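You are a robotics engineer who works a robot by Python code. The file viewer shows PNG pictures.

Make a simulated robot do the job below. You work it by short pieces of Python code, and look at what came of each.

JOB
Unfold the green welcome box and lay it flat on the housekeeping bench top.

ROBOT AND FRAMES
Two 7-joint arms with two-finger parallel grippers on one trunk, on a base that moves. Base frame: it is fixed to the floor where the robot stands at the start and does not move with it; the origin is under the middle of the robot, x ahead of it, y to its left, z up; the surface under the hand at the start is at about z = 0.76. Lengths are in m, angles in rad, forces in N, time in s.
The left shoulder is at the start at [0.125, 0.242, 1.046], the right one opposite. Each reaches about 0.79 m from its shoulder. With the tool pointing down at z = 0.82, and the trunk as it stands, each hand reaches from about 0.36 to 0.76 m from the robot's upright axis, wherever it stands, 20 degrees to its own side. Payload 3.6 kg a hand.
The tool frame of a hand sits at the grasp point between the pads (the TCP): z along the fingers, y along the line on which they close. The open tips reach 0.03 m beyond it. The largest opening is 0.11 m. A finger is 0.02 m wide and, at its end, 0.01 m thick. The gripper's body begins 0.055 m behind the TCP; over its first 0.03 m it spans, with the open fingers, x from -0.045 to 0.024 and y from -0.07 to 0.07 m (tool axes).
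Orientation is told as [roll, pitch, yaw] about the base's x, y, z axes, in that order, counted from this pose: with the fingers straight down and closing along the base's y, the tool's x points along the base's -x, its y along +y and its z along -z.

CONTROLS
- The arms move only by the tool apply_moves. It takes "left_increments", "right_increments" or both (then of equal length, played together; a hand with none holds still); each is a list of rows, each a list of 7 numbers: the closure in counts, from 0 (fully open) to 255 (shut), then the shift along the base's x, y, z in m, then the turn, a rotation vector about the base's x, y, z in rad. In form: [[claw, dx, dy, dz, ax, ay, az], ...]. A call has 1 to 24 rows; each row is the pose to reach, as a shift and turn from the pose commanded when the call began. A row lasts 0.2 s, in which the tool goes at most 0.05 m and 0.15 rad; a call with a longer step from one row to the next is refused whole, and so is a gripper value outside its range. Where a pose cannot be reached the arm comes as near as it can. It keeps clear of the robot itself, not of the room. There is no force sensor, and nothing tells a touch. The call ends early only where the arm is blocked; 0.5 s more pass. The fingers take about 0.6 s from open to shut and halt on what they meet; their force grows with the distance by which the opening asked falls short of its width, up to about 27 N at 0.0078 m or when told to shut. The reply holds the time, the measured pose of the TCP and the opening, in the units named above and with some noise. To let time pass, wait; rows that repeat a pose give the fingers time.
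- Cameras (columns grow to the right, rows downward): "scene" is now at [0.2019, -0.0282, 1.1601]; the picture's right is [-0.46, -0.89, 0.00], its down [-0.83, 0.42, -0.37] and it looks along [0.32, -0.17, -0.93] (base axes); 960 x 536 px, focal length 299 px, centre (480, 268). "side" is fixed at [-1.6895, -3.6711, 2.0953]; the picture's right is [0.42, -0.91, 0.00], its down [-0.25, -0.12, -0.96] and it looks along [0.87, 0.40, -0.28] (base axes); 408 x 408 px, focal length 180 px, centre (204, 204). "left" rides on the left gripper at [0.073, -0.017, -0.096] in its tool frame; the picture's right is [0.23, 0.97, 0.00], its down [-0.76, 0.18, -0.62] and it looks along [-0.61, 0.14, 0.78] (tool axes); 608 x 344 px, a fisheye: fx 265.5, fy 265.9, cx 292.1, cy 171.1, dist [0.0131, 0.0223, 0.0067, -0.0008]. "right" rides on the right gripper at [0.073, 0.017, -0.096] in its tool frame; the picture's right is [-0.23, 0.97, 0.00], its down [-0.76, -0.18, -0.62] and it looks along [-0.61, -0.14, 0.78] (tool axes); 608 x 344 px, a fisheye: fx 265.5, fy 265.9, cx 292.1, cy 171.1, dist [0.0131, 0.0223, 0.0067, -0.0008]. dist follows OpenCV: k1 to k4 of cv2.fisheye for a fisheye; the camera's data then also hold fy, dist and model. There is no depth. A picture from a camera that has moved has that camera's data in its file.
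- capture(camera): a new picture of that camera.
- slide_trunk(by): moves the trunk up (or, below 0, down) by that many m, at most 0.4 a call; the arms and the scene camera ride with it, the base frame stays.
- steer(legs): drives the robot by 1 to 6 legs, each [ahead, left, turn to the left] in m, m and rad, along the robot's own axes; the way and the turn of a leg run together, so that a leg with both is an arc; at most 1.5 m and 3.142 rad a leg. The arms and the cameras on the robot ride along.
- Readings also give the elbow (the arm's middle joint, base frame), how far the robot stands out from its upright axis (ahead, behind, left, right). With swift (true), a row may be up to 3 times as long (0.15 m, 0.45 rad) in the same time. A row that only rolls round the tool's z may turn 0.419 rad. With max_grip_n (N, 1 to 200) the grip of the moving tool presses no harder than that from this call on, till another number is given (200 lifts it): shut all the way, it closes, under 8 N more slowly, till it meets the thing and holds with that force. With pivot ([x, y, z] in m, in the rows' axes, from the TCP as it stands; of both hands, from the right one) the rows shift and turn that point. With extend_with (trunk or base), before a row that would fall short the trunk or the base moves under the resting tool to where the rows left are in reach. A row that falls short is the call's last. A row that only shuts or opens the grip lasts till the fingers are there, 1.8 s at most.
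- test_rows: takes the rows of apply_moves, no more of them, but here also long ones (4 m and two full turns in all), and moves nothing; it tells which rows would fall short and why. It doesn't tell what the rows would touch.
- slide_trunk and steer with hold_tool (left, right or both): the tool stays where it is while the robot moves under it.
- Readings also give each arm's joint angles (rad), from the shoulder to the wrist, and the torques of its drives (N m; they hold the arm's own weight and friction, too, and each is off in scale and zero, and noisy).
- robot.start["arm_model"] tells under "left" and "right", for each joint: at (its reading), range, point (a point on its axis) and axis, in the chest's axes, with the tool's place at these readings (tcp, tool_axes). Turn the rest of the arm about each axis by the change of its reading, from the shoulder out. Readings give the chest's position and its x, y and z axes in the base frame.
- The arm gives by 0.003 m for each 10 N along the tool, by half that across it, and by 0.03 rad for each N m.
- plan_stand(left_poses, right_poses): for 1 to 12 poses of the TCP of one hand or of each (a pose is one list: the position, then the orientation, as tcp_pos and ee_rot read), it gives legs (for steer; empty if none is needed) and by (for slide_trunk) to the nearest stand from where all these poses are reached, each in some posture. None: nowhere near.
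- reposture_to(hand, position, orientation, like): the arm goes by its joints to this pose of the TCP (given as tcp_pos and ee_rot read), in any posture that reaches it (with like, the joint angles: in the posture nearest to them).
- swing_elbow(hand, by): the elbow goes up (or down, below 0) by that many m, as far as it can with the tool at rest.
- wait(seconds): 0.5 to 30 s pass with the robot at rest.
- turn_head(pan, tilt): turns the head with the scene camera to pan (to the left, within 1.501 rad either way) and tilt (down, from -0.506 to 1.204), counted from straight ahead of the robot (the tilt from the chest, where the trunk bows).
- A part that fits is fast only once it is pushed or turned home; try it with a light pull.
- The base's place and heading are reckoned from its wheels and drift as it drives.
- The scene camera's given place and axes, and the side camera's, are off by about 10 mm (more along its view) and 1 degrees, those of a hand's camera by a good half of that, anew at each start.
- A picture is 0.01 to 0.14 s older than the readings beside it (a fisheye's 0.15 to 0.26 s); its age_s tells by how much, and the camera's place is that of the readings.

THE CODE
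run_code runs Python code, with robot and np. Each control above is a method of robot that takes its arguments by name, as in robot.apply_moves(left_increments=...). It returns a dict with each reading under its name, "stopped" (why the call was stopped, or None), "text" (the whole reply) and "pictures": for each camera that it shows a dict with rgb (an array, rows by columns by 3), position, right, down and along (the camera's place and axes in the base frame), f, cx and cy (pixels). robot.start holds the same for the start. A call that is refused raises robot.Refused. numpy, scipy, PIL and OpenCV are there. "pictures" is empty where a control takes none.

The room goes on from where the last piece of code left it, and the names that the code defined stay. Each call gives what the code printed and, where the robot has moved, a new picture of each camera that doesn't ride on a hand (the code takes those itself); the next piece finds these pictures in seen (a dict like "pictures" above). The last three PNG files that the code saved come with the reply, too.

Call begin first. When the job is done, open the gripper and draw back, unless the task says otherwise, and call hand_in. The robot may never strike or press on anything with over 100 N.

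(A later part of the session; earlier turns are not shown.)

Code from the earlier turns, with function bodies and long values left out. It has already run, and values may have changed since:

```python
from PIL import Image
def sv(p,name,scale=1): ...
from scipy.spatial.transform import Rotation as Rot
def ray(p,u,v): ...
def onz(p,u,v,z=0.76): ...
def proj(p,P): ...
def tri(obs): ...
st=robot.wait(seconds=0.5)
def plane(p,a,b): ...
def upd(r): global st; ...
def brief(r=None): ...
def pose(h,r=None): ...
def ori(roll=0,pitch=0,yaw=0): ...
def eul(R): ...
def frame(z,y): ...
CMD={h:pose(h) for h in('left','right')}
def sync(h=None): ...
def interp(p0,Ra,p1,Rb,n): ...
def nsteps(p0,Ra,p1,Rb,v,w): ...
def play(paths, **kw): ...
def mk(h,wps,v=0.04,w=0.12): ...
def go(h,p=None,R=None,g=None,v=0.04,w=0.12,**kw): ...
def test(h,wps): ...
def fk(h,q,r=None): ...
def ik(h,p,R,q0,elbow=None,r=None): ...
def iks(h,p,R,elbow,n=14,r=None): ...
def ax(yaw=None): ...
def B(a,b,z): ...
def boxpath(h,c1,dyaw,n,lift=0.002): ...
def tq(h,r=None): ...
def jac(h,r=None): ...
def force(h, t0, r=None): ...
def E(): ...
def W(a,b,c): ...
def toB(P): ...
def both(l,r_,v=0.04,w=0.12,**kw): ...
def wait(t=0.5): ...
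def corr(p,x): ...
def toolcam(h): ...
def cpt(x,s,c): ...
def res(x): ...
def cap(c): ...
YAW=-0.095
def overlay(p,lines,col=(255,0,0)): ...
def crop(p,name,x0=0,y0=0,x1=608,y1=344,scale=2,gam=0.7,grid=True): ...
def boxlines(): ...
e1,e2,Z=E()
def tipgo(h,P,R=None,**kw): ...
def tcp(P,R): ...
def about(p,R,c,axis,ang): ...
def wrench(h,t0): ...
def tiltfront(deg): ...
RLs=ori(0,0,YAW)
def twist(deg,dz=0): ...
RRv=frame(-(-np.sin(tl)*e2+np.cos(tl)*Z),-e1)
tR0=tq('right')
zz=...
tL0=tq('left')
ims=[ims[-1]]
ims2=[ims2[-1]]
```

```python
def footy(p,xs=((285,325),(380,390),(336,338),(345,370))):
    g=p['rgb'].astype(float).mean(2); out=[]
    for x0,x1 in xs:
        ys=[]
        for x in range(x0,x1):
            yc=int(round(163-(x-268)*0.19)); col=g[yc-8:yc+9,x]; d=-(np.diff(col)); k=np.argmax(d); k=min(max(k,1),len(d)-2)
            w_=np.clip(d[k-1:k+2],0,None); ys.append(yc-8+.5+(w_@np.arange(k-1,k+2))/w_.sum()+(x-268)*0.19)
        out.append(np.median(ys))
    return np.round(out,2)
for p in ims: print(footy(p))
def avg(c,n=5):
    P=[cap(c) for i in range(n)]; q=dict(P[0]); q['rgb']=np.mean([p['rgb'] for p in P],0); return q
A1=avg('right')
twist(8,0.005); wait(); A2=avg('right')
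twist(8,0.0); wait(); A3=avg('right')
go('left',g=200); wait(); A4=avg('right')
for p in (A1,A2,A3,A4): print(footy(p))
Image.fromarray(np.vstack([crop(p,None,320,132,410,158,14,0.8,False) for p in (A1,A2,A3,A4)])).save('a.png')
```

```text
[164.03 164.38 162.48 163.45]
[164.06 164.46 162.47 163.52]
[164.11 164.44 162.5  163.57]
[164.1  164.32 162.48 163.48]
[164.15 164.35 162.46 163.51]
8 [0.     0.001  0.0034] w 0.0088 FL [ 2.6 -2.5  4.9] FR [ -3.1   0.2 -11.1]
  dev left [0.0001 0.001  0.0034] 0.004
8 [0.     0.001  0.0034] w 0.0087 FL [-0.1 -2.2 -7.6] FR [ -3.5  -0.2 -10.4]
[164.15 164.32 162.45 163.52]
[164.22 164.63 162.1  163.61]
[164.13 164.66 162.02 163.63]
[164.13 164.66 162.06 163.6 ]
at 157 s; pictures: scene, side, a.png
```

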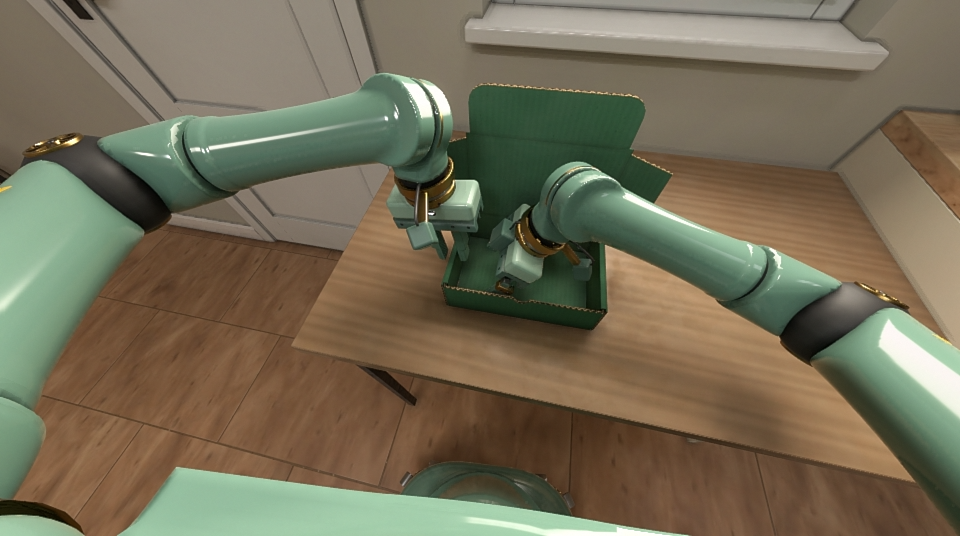

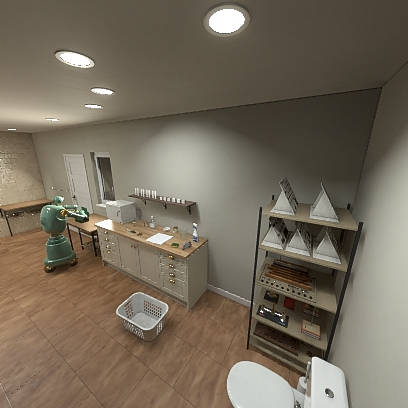

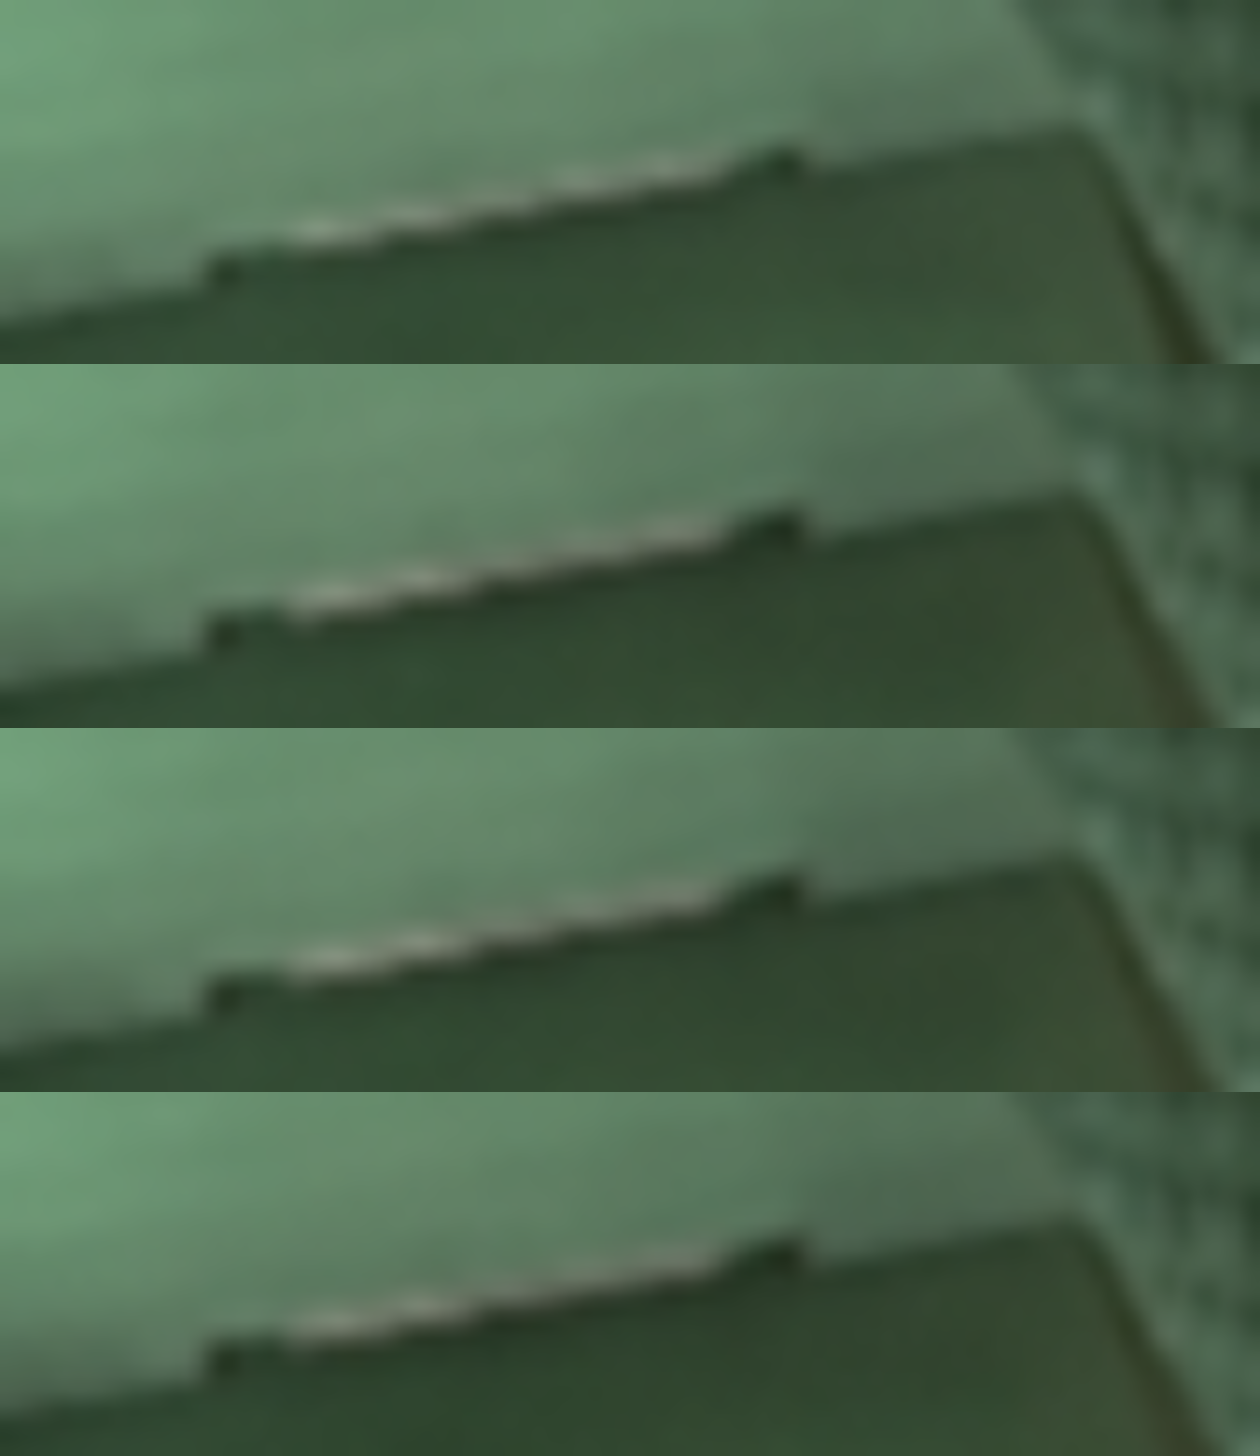

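```python
tipgo('left',W(0.058,0.118,0.10)); go('left',W(0.0,0.23,0.17),ori(0,0,YAW))
tipgo('right',W(0.066,0.065,0.015),g=60,v=0.01)
tipgo('right',W(0.062,0.09,0.012),g=90,v=0.01); wait(); A5=avg('right',3)
RR0=frame(-Z,-e1)
tipgo('right',W(0.062,0.09,0.012),RR0,g=90,v=0.01); wait(); A6=avg('right',3)
crop(A5,'a.png',200,100,440,190,6,0.7); crop(A6,'b.png',200,100,440,190,6,0.7)
```

```text
dev left [-0.0028 -0.002   0.0009] 0.005
at 163 s; pictures: scene, side, a.png, b.png
```

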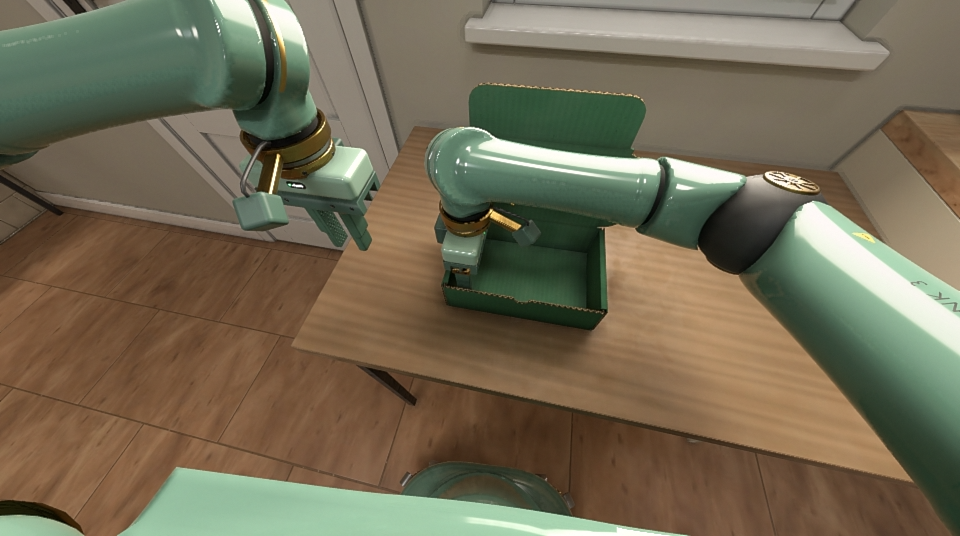

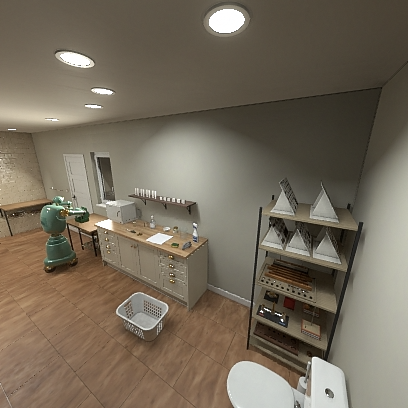

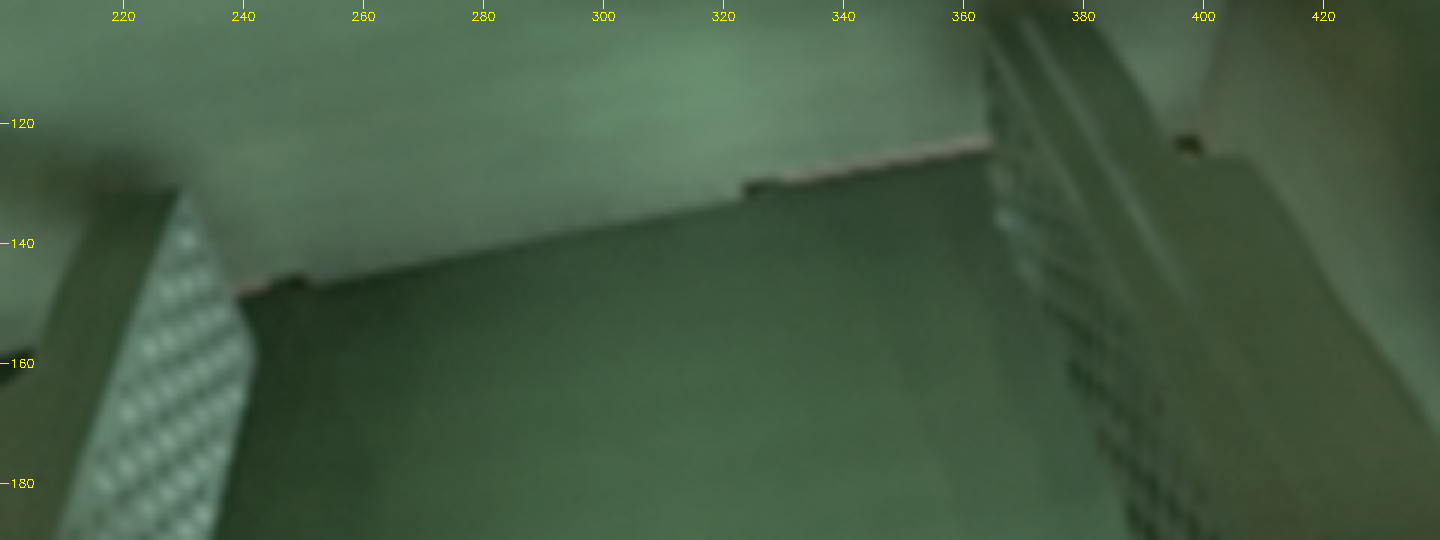

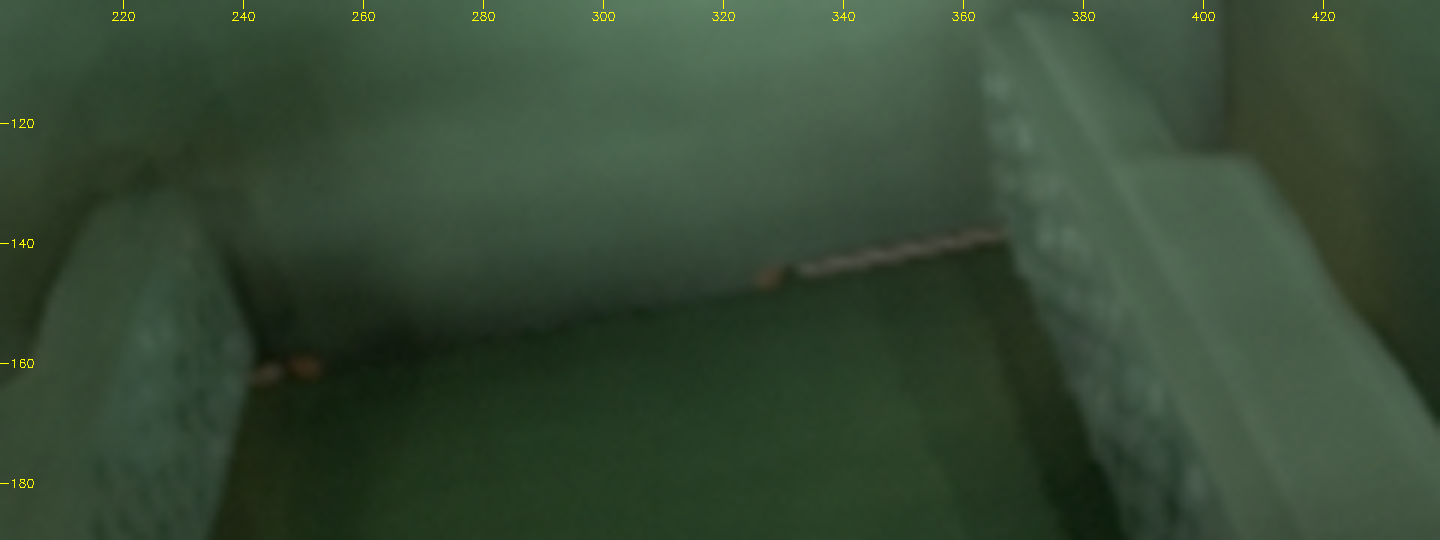

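```python
tipgo('right',W(0.062,0.07,0.09),RR0,g=255); tipgo('right',W(0.075,0.07,0.09),ori(0,0,YAW)); tipgo('right',W(0.075,0.075,0.012),v=0.02); wait(); A7=avg('right',3)
tipgo('right',W(0.07,0.06,0.11)); tipgo('right',W(0.0,-0.25,0.15))
tipgo('left',W(0.07,-0.06,0.12),ori(0,0,YAW),g=255); tipgo('left',W(0.075,-0.075,0.012),v=0.02); wait(); A8=avg('left',3)
tipgo('left',W(0.07,-0.06,0.11))
print(proj(A7,[W(0.02,0.108,0.003),W(0.13,0.108,0.003)]),proj(A8,[W(0.02,-0.108,0.003),W(0.13,-0.108,0.003)]))
Image.fromarray(np.hstack([crop(A7,None,290,10,390,200,5,0.6),crop(A8,None,200,10,300,200,5,0.6)])).save('a.png')
```

```text
[[336.093   11.4166]
 [359.4751 181.9508]] [[255.2858  24.5911]
 [231.8344 180.6705]]
at 178 s; pictures: scene, side, a.png
```

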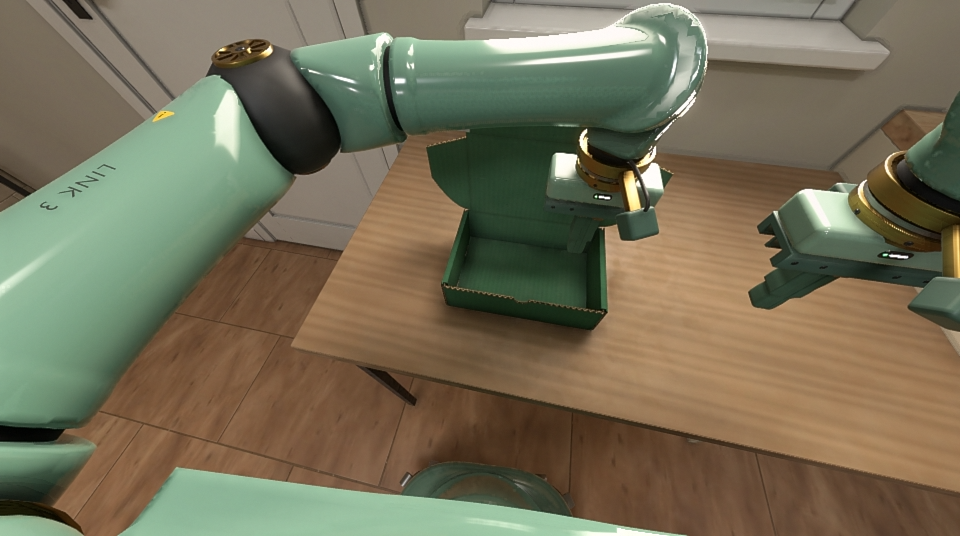

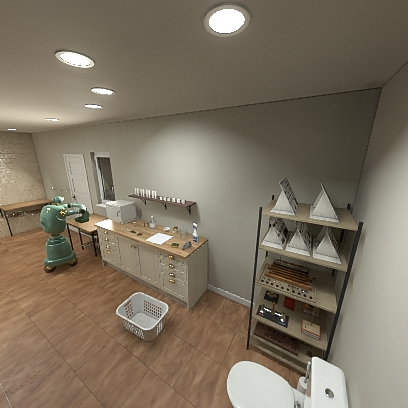

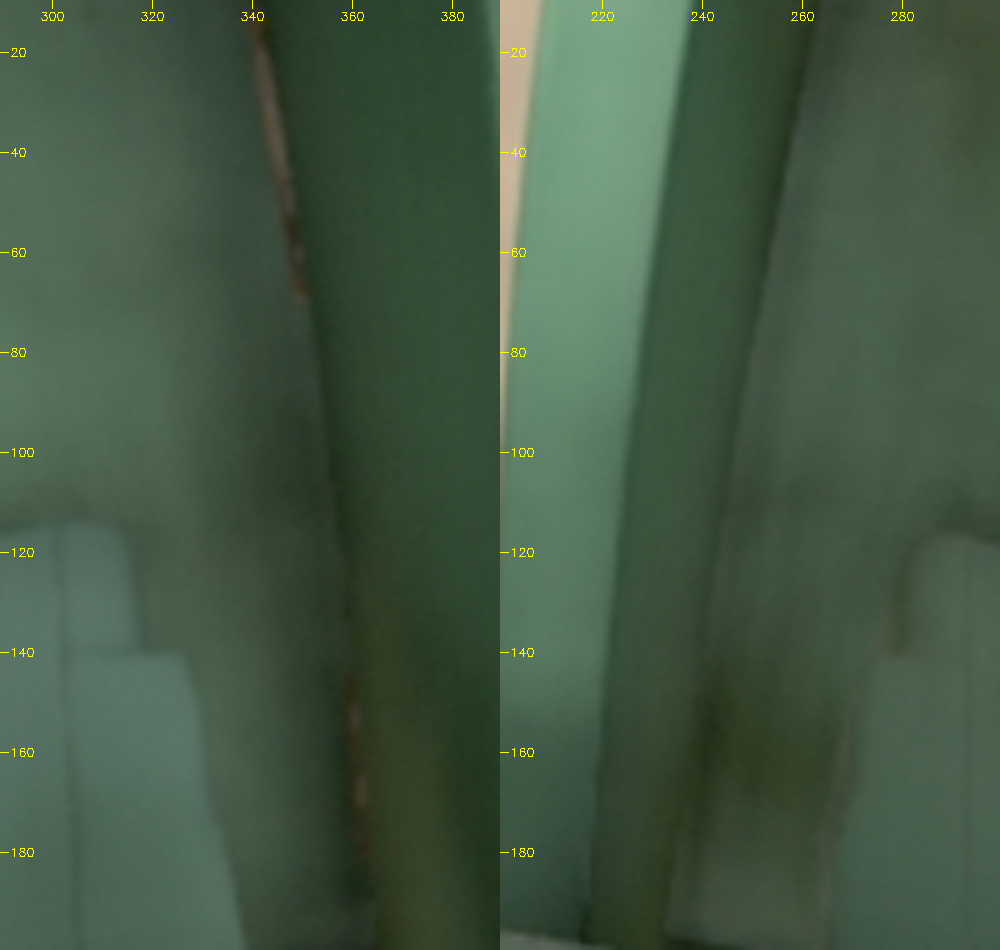

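```python
def touch(h,a,b,z0,z1,R,step=0.001,lim=3.0,verbose=False):
    tipgo(h,W(a,b,z0+0.02),R); tipgo(h,W(a,b,z0+0.002),R,v=0.01); tipgo(h,W(a,b,z0),R); wait(); t0=tq(h)
    for zz in np.arange(z0-step,z1,-step):
        tipgo(h,W(a,b,zz),R); F=force(h,t0); zm=toB(pose(h)[0]+pose(h)[1].as_matrix()[:,2]*0.0296)
        if verbose: print(round(zz,4),zm,F)
        if F[2]<-lim: break
    print('touch',h,zm,F); return zm,t0
touch('left',0.05,-0.1125,0.078,0.066,RLs); tipgo('left',W(0.05,-0.1125,0.10))
tipgo('left',W(0.05,0.1125,0.10))
touch('left',0.05,0.1135,0.078,0.066,RLs,verbose=True); tipgo('left',W(0.05,0.1125,0.10))
```

```text
touch left [ 0.0481 -0.1119  0.0721] [ 0.5 -0.4 -5.3]
0.077 [0.0488 0.1132 0.0777] [ 0.4 -1.1 -0.7]
0.076 [0.0485 0.1148 0.0768] [-0.2  0.1 -0.6]
0.075 [0.0485 0.113  0.076 ] [ 0.7 -1.2 -1.7]
0.074 [0.0488 0.1144 0.0745] [ 0.2 -1.1 -1. ]
0.073 [0.0492 0.1144 0.0745] [ 0.2 -0.9 -0.8]
0.072 [0.0488 0.1138 0.0739] [-0.2 -0.5 -1.9]
0.071 [0.0487 0.1139 0.0739] [-1.3  1.  -4.4]
touch left [0.0487 0.1139 0.0739] [-1.3  1.  -4.4]
at 193 s; pictures: scene, side
```

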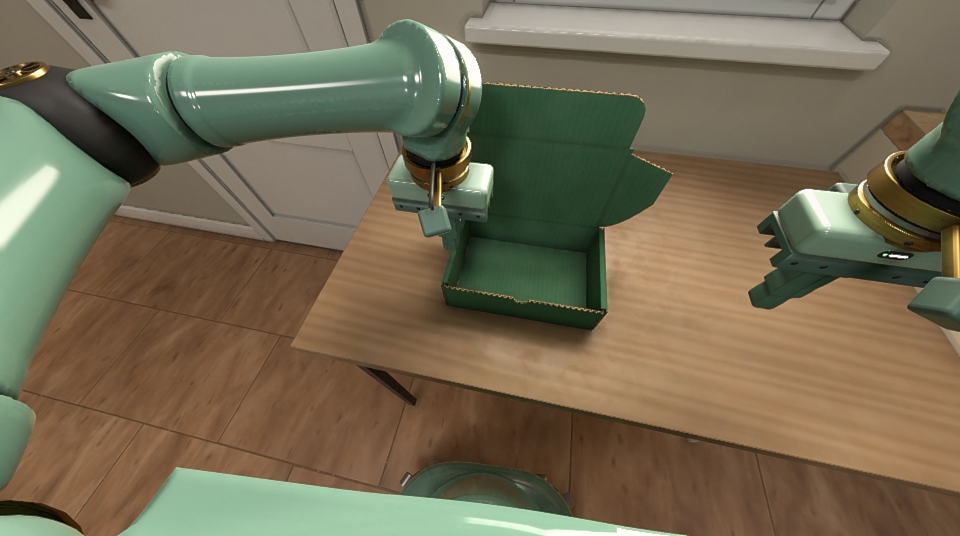

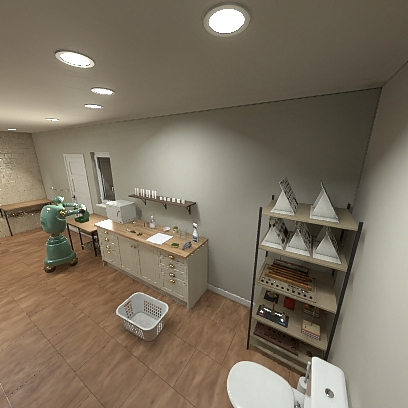

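```python
go('left',W(0.02,0.21,0.17),ori(0,0,YAW))
tipgo('right',W(0.05,0.0,0.15),RRv,g=20); tipgo('right',W(0.066,0.06,0.05),RRv,v=0.02)
tipgo('right',W(0.066,0.065,0.015),RRv,g=20,v=0.01); wait(); tR0=tq('right')
for zz in (0.006,0.002,0.0):
    tipgo('right',W(0.066,0.065,zz)); F=force('right',tR0)
print(F)
def Rtw(deg,s=1): return Rot.from_rotvec(-s*e1*np.radians(deg))*ori(0,0,YAW)
tipgo('left',W(0.06,0.12,0.10),Rtw(0),g=195); tipgo('left',W(0.06,0.1135,0.085),Rtw(-5)); tipgo('left',W(0.06,0.1135,0.062),v=0.008); wait(); tL0=tq('left')
print(force('right',tR0))
ims=[cap('right')]
go('left',g=255,max_grip_n=200); wait(); print(toB(pose('left')[0])-[0,0,0.0296],st['left_grip_width'],force('left',tL0))
ims.append(cap('right'))
pT,RT=CMD['left']; piv=W(0.06,0.117,0.064)
for dg,dz in ((0,0.003),(4,0.004),(8,0.005),(12,0.006),(16,0.006)):
    twist(dg,dz); wait(); ims.append(cap('right'))
for p in ims: print(footy(p))
Image.fromarray(np.vstack([crop(p,None,205,125,425,180,5,0.6,False) for p in ims[:2]+ims[3:]])).save('a.png')
```

```text
dev right [-0.0003 -0.0009  0.0048] 0.006
  dev right [-0.0003 -0.001   0.0067] 0.007
[  0.3   3.3 -18. ]
  dev left [-0.0027 -0.001  -0.0008] 0.002
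[ -0.2   2.4 -17.1]
[0.0583 0.1121 0.0616] 0.0092 [-0.6 -2.3 -0.8]
  dev left [-0.0016  0.0015 -0.0037] 0.002
0 [-0.0017  0.0013 -0.0007] w 0.0091 FL [-1.  -0.   8.3] FR [  0.4   1.6 -16.6]
  dev left [-0.0008  0.0016 -0.004 ] 0.002
4 [-0.0009  0.0015 -0.    ] w 0.0086 FL [ 0.9 -0.9 11.4] FR [  1.4   3.8 -18.6]
  dev left [-0.0013  0.0008 -0.0046] 0.009
8 [-0.0014  0.0006  0.0004] w 0.0086 FL [ 0.4 -3.  12.6] FR [ -0.9   2.1 -16.5]
  dev left [-0.0007 -0.0004 -0.0064] 0.011
12 [-0.0007 -0.0005 -0.0004] w 0.0091 FL [-1.8 -1.2 17.2] FR [  0.8   2.1 -20.3]
  dev left [-0.0002  0.0009 -0.0046] 0.012
16 [-0.0003  0.0009  0.0014] w 0.0095 FL [-0.4 -2.4 16.2] FR [  1.9   4.2 -22.9]
[164.72 165.23 162.77 164.24]
[164.79 165.39 162.86 164.34]
[164.83 165.37 162.83 164.31]
[165.49 166.34 162.76 165.22]
[166.   167.05 163.04 166.14]
[159.49 165.89 162.51 165.12]
[158.41 158.71 159.93 163.86]
at 213 s; pictures: scene, side, a.png
```

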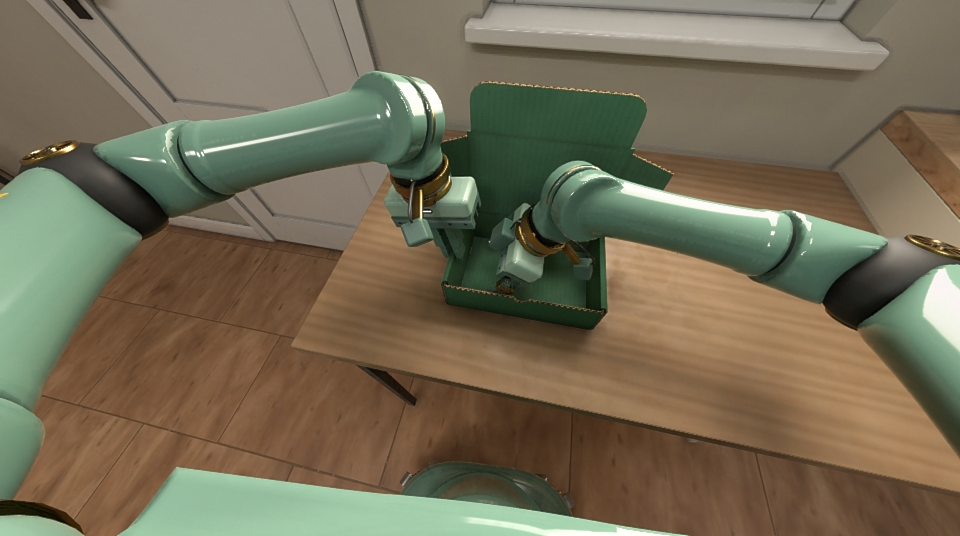

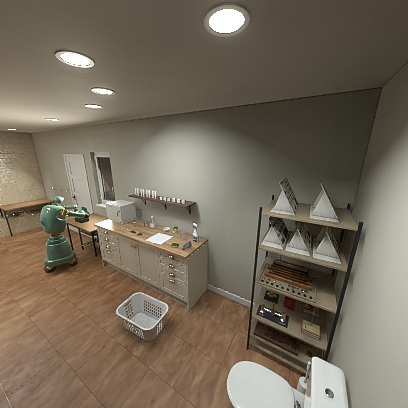

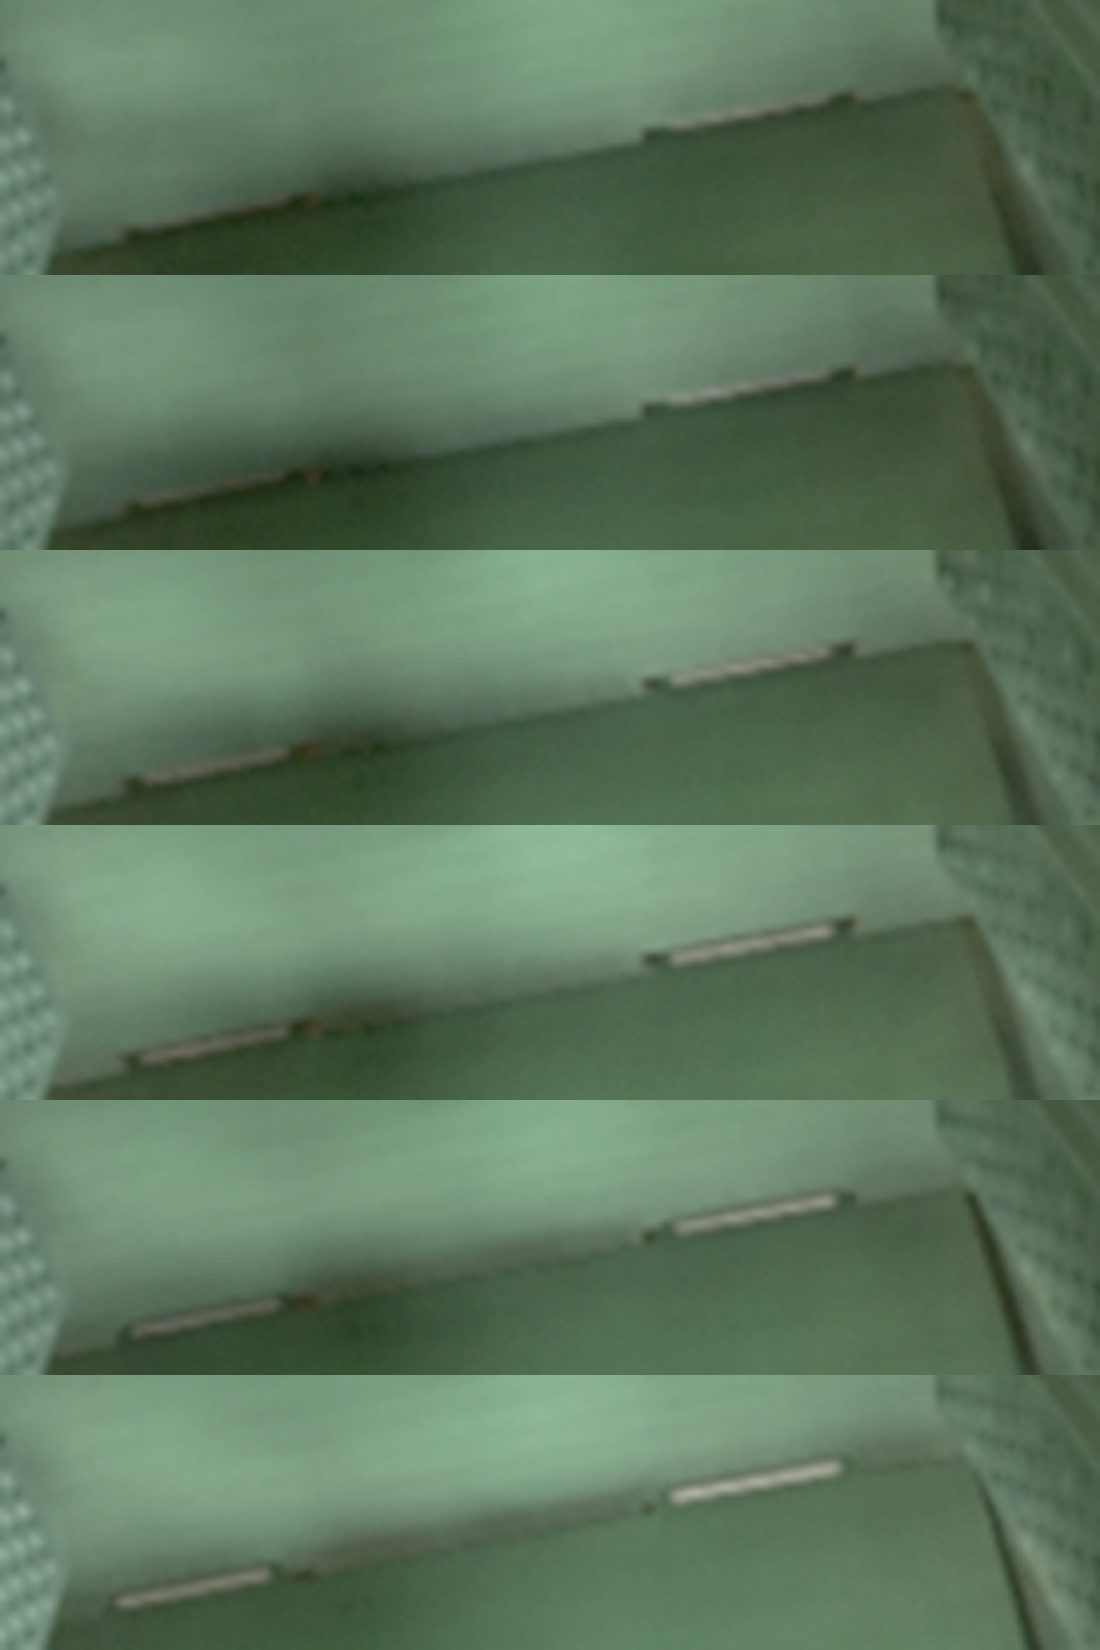

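```python
ims=[]
for dg,dz in ((20,0.005),(25,0.004),(30,0.003),(36,0.003)):
    twist(dg,dz); wait(); ims.append(cap('right'))
Image.fromarray(np.vstack([crop(p,None,180,90,450,190,3.5,0.6,False) for p in ims])).save('a.png')
crop(cap('left'),'b.png',200,0,420,180,4,0.6)
```

```text
dev left [-0.      0.0007 -0.0051] 0.014
20 [-0.0001  0.0007 -0.0001] w 0.01 FL [ 0.1 -2.3 14.5] FR [  0.    2.5 -19.9]
  dev left [-0.0003  0.0003 -0.0052] 0.012
25 [-0.0004  0.0002 -0.0012] w 0.0108 FL [ 0.6 -2.8 11.3] FR [  0.1   3.7 -20. ]
  dev left [ 0.0002  0.0025 -0.0038] 0.017
30 [-0.      0.0025 -0.0008] w 0.0111 FL [-4.2 -2.3 11.8] FR [  1.1   3.2 -20.2]
36 [-0.0009  0.0016  0.0031] w 0.0097 FL [-3.7 -5.3  4.5] FR [  0.9   4.2 -20.6]
at 219 s; pictures: scene, side, a.png, b.png
```

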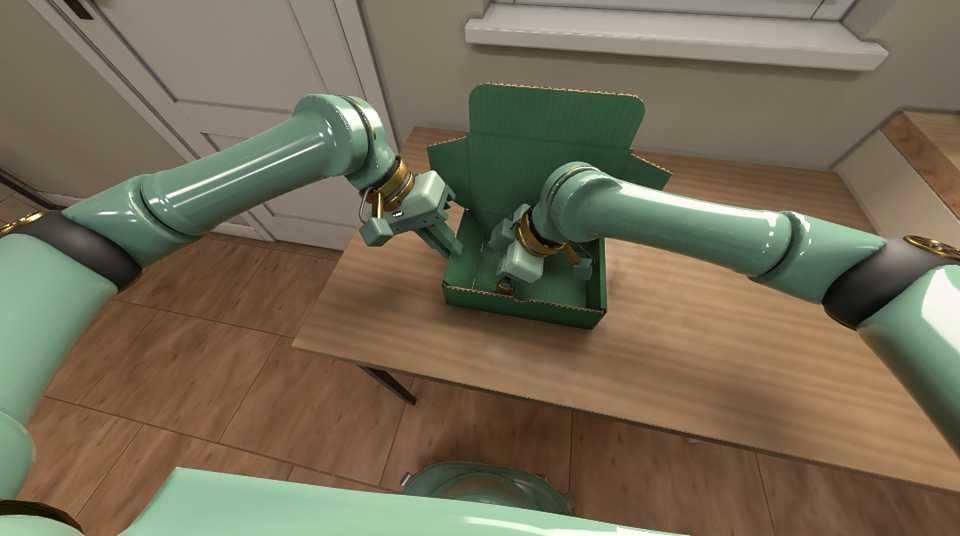

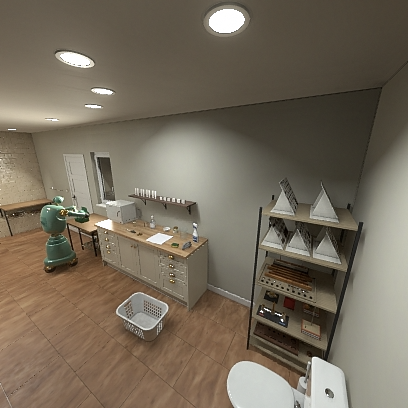

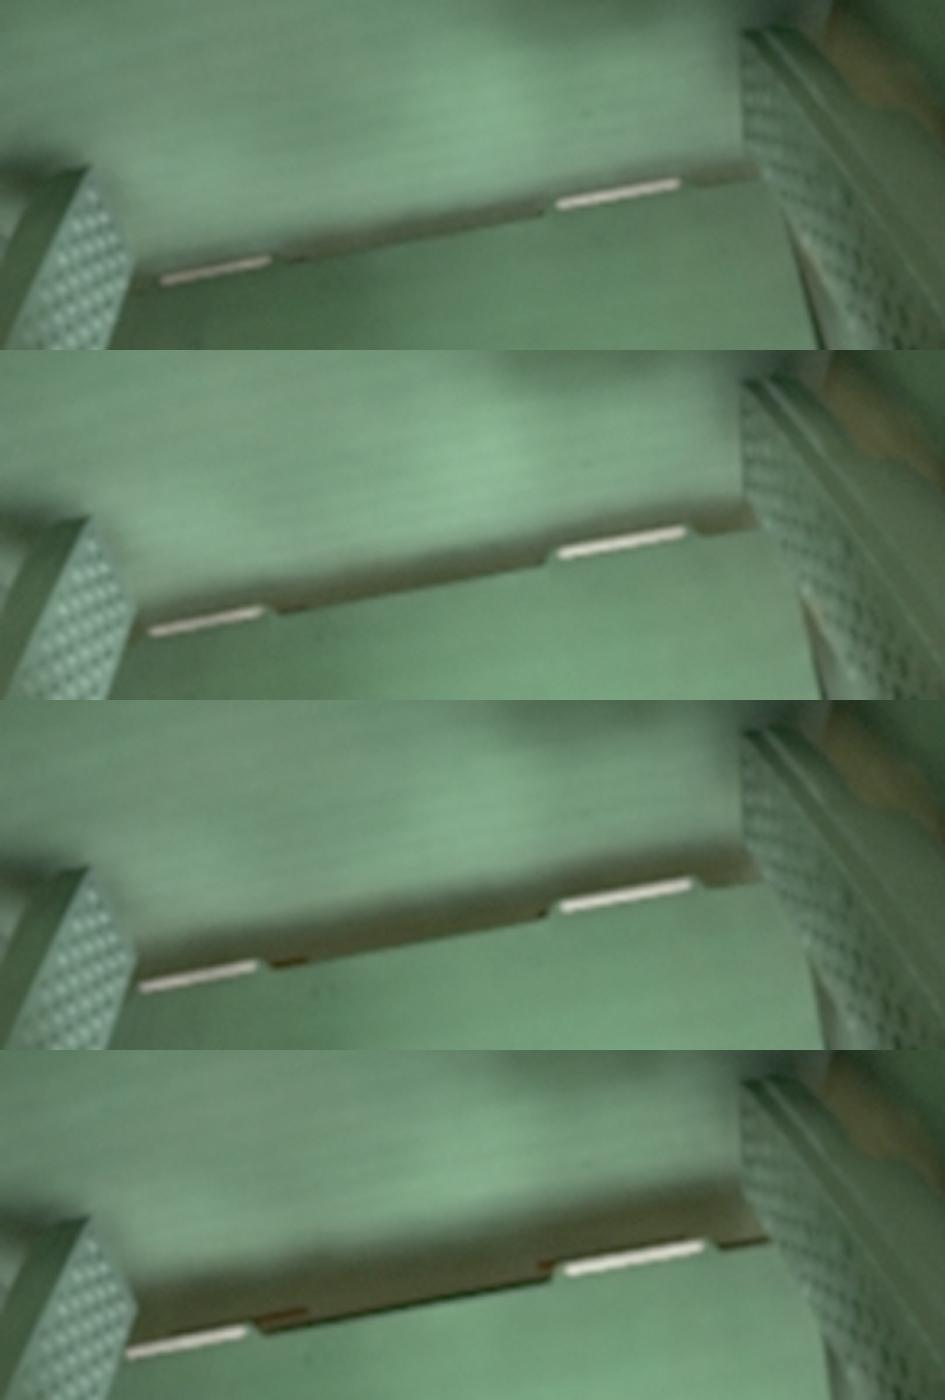

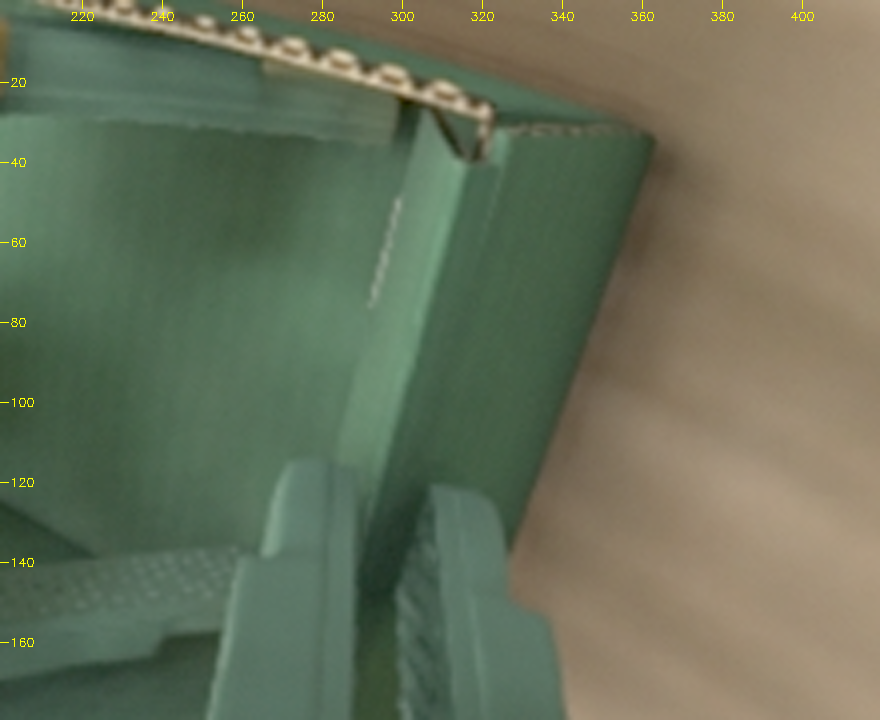

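```python
go('left',g=190); wait(); crop(cap('right'),'a.png',150,60,480,240,3.5,0.6)
p,R=CMD['left']; go('left',p-R.as_matrix()[:,2]*0.04,v=0.02); go('left',W(0.0,0.21,0.17),ori(0,0,YAW))
tipgo('right',W(0.066,0.06,0.012),v=0.01); tipgo('right',W(0.066,0.03,0.03),g=150,v=0.015); tipgo('right',W(0.05,-0.02,0.13)); tipgo('right',W(0.0,-0.20,0.14),ori(0,0,YAW)); wait()
S=cap('scene'); crop(overlay(S,boxlines()),'b.png',410,180,650,345,5,0.6); brief(); print(st['right_elbow'])
```

```text
t 230.3 stopped None
  left [0.305, 0.1819, 0.9289] [0.001, -0.007, -0.09] w 0.0276 q [1.852, 0.848, -1.436, 2.217, 2.368, -2.073, 1.988]
  right [0.2668, -0.2275, 0.93] [0.0, -0.004, -0.094] w 0.0454 q [2.169, 1.047, -1.768, 2.379, 2.328, -1.834, 1.981]
[0.1662, -0.4987, 1.1307]
at 230 s; pictures: scene, side, a.png, b.png
```

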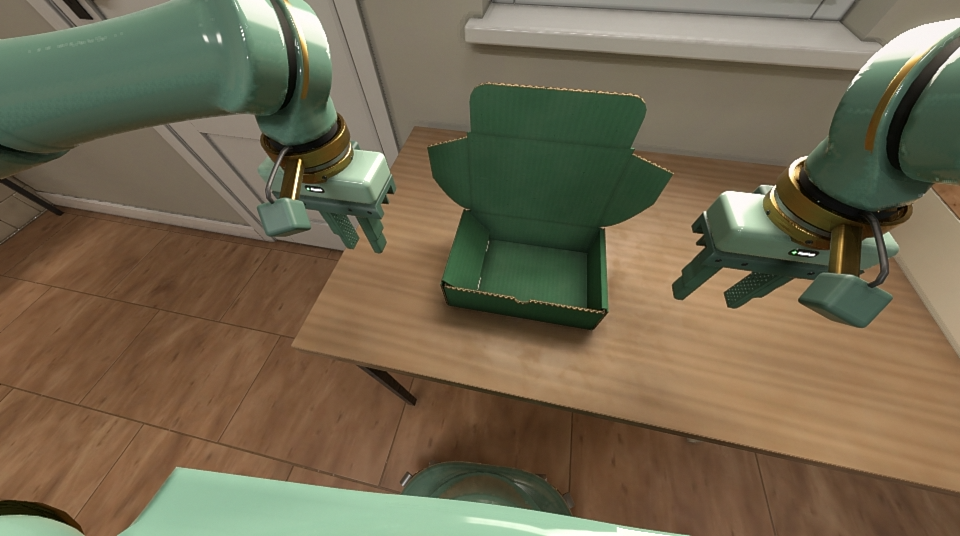

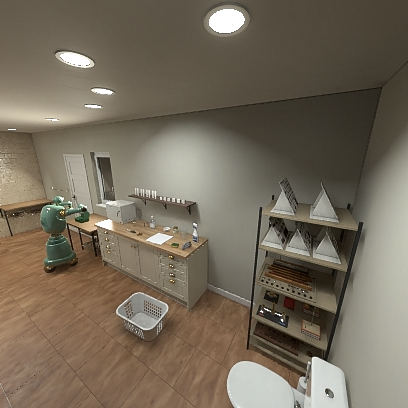

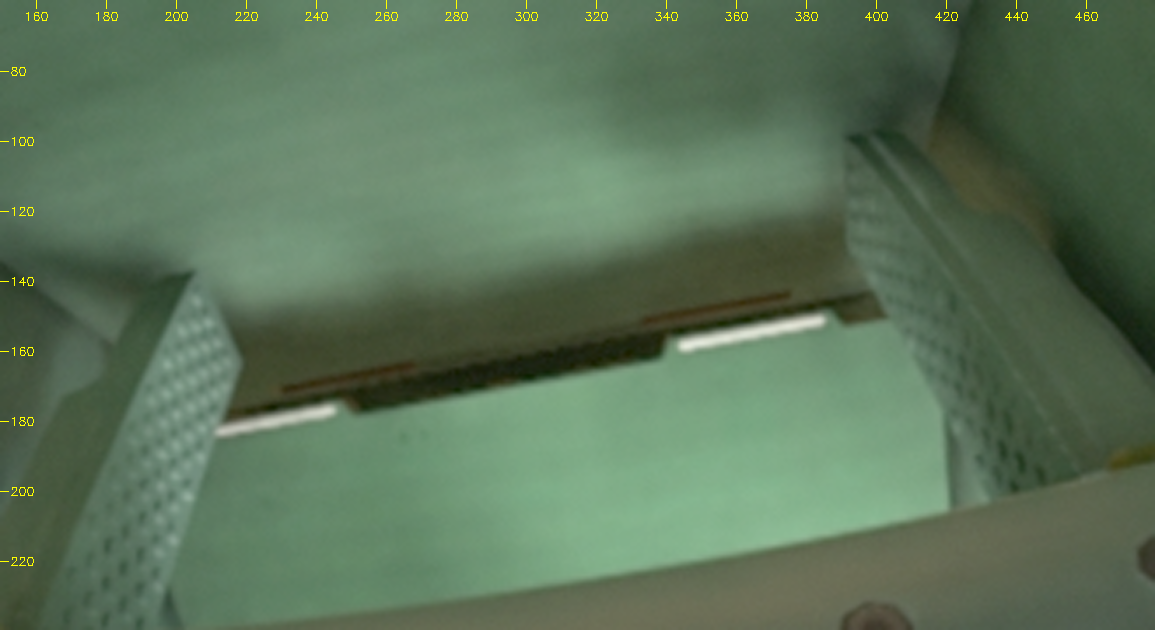

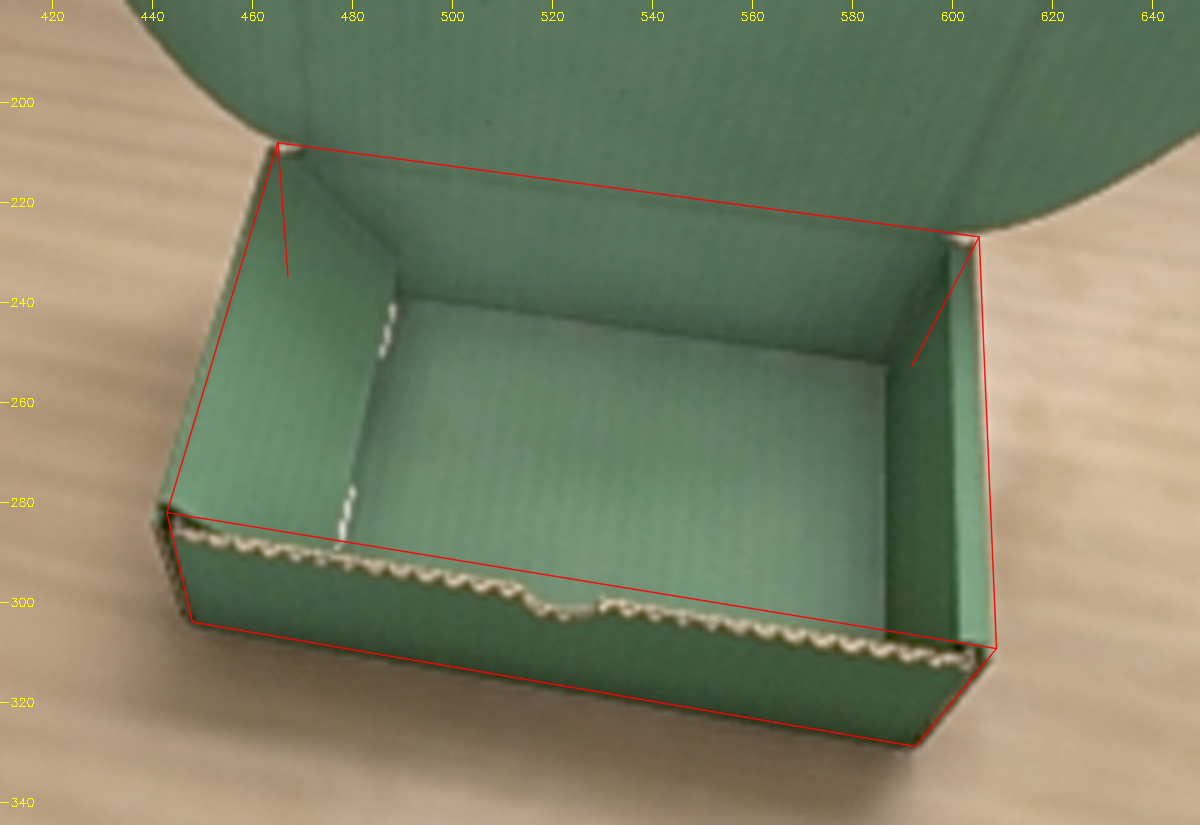

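```python
tl=np.radians(30); RLv=frame(-(np.sin(tl)*e2+np.cos(tl)*Z),e1)
t=test('left',[(tcp(W(0.05,0.0,0.15),RLv),RLv),(tcp(W(0.066,-0.06,0.05),RLv),RLv),(tcp(W(0.066,-0.065,0.0),RLv),RLv)])
assert 'short' not in t
tipgo('left',W(0.05,0.0,0.15),RLv,g=20); tipgo('left',W(0.066,-0.06,0.05),RLv,v=0.02)
tipgo('left',W(0.066,-0.065,0.015),RLv,g=20,v=0.01); wait(); tL0=tq('left')
for zz in (0.006,0.002,0.0):
    tipgo('left',W(0.066,-0.065,zz)); F=force('left',tL0)
print(F)
tipgo('right',W(0.06,-0.125,0.10),Rtw(0,-1),g=195); tipgo('right',W(0.06,-0.112,0.085),Rtw(-5,-1)); tipgo('right',W(0.06,-0.112,0.061),v=0.008); wait(); tR0=tq('right')
print(force('left',tL0))
ims=[cap('left')]
go('right',g=255,max_grip_n=200); wait(); print(toB(pose('right')[0])-[0,0,0.0296],st['right_grip_width'],force('right',tR0))
pT,RT=CMD['right']; piv=W(0.06,-0.1155,0.063)
def twistR(deg,dz=0):
    p,R=about(pT,RT,piv,e1,np.radians(deg)); go('right',p+[0,0,dz],R,w=0.04)
    print(deg,toB(pose('right')[0])-toB(p),'w',st['right_grip_width'],'FR',force('right',tR0),'FL',force('left',tL0))
for dg,dz in ((0,0.003),(4,0.004),(8,0.005),(12,0.006),(16,0.006),(20,0.006)):
    twistR(dg,dz)
    if dg>=8: wait(); ims.append(cap('left'))
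Image.fromarray(np.vstack([crop(p,None,165,120,385,180,4.5,0.6,False) for p in ims])).save('a.png')
```

```text
every row is in reach
  dev left [-0.0025  0.0009 -0.0029] 0.004
  dev left [-0.0015  0.0013  0.0025] 0.004
  dev left [-0.0015  0.0015  0.0062] 0.008
  dev left [-0.0015  0.0016  0.0081] 0.011
[ -2.3   0.9 -21.4]
[ -1.8   0.5 -20.5]
[ 0.0598 -0.1093  0.0626] 0.009 [ 0.4  3.1 -1.6]
0 [-0.0002  0.      0.0013] w 0.0089 FR [2.4 0.5 5. ] FL [ -0.7  -1.3 -21.4]
  dev right [ 0.0004  0.0006 -0.0035] 0.006
4 [0.0003 0.0006 0.0005] w 0.0088 FR [-0.8  2.9 11. ] FL [ -1.   -0.8 -20.7]
  dev right [ 0.0012 -0.0022 -0.0037] 0.007
8 [ 0.0014 -0.0021  0.0013] w 0.0088 FR [ 2.7  1.7 11.8] FL [ -0.2  -2.  -22.2]
  dev right [-0.0002 -0.0003 -0.0032] 0.009
12 [-0.0002 -0.0004  0.0028] w 0.0091 FR [ 0.1  4.3 15.3] FL [  1.1  -4.1 -22.2]
  dev right [ 0.0006  0.0001 -0.0036] 0.012
16 [0.0006 0.0002 0.0024] w 0.0092 FR [ 0.5  5.3 15.4] FL [ -0.3  -2.9 -21.7]
  dev right [-0.     -0.0012 -0.004 ] 0.011
20 [ 0.0001 -0.0012  0.002 ] w 0.0099 FR [ 0.3  3.7 13.4] FL [ -1.   -1.7 -20.6]
at 250 s; pictures: scene, side, a.png
```

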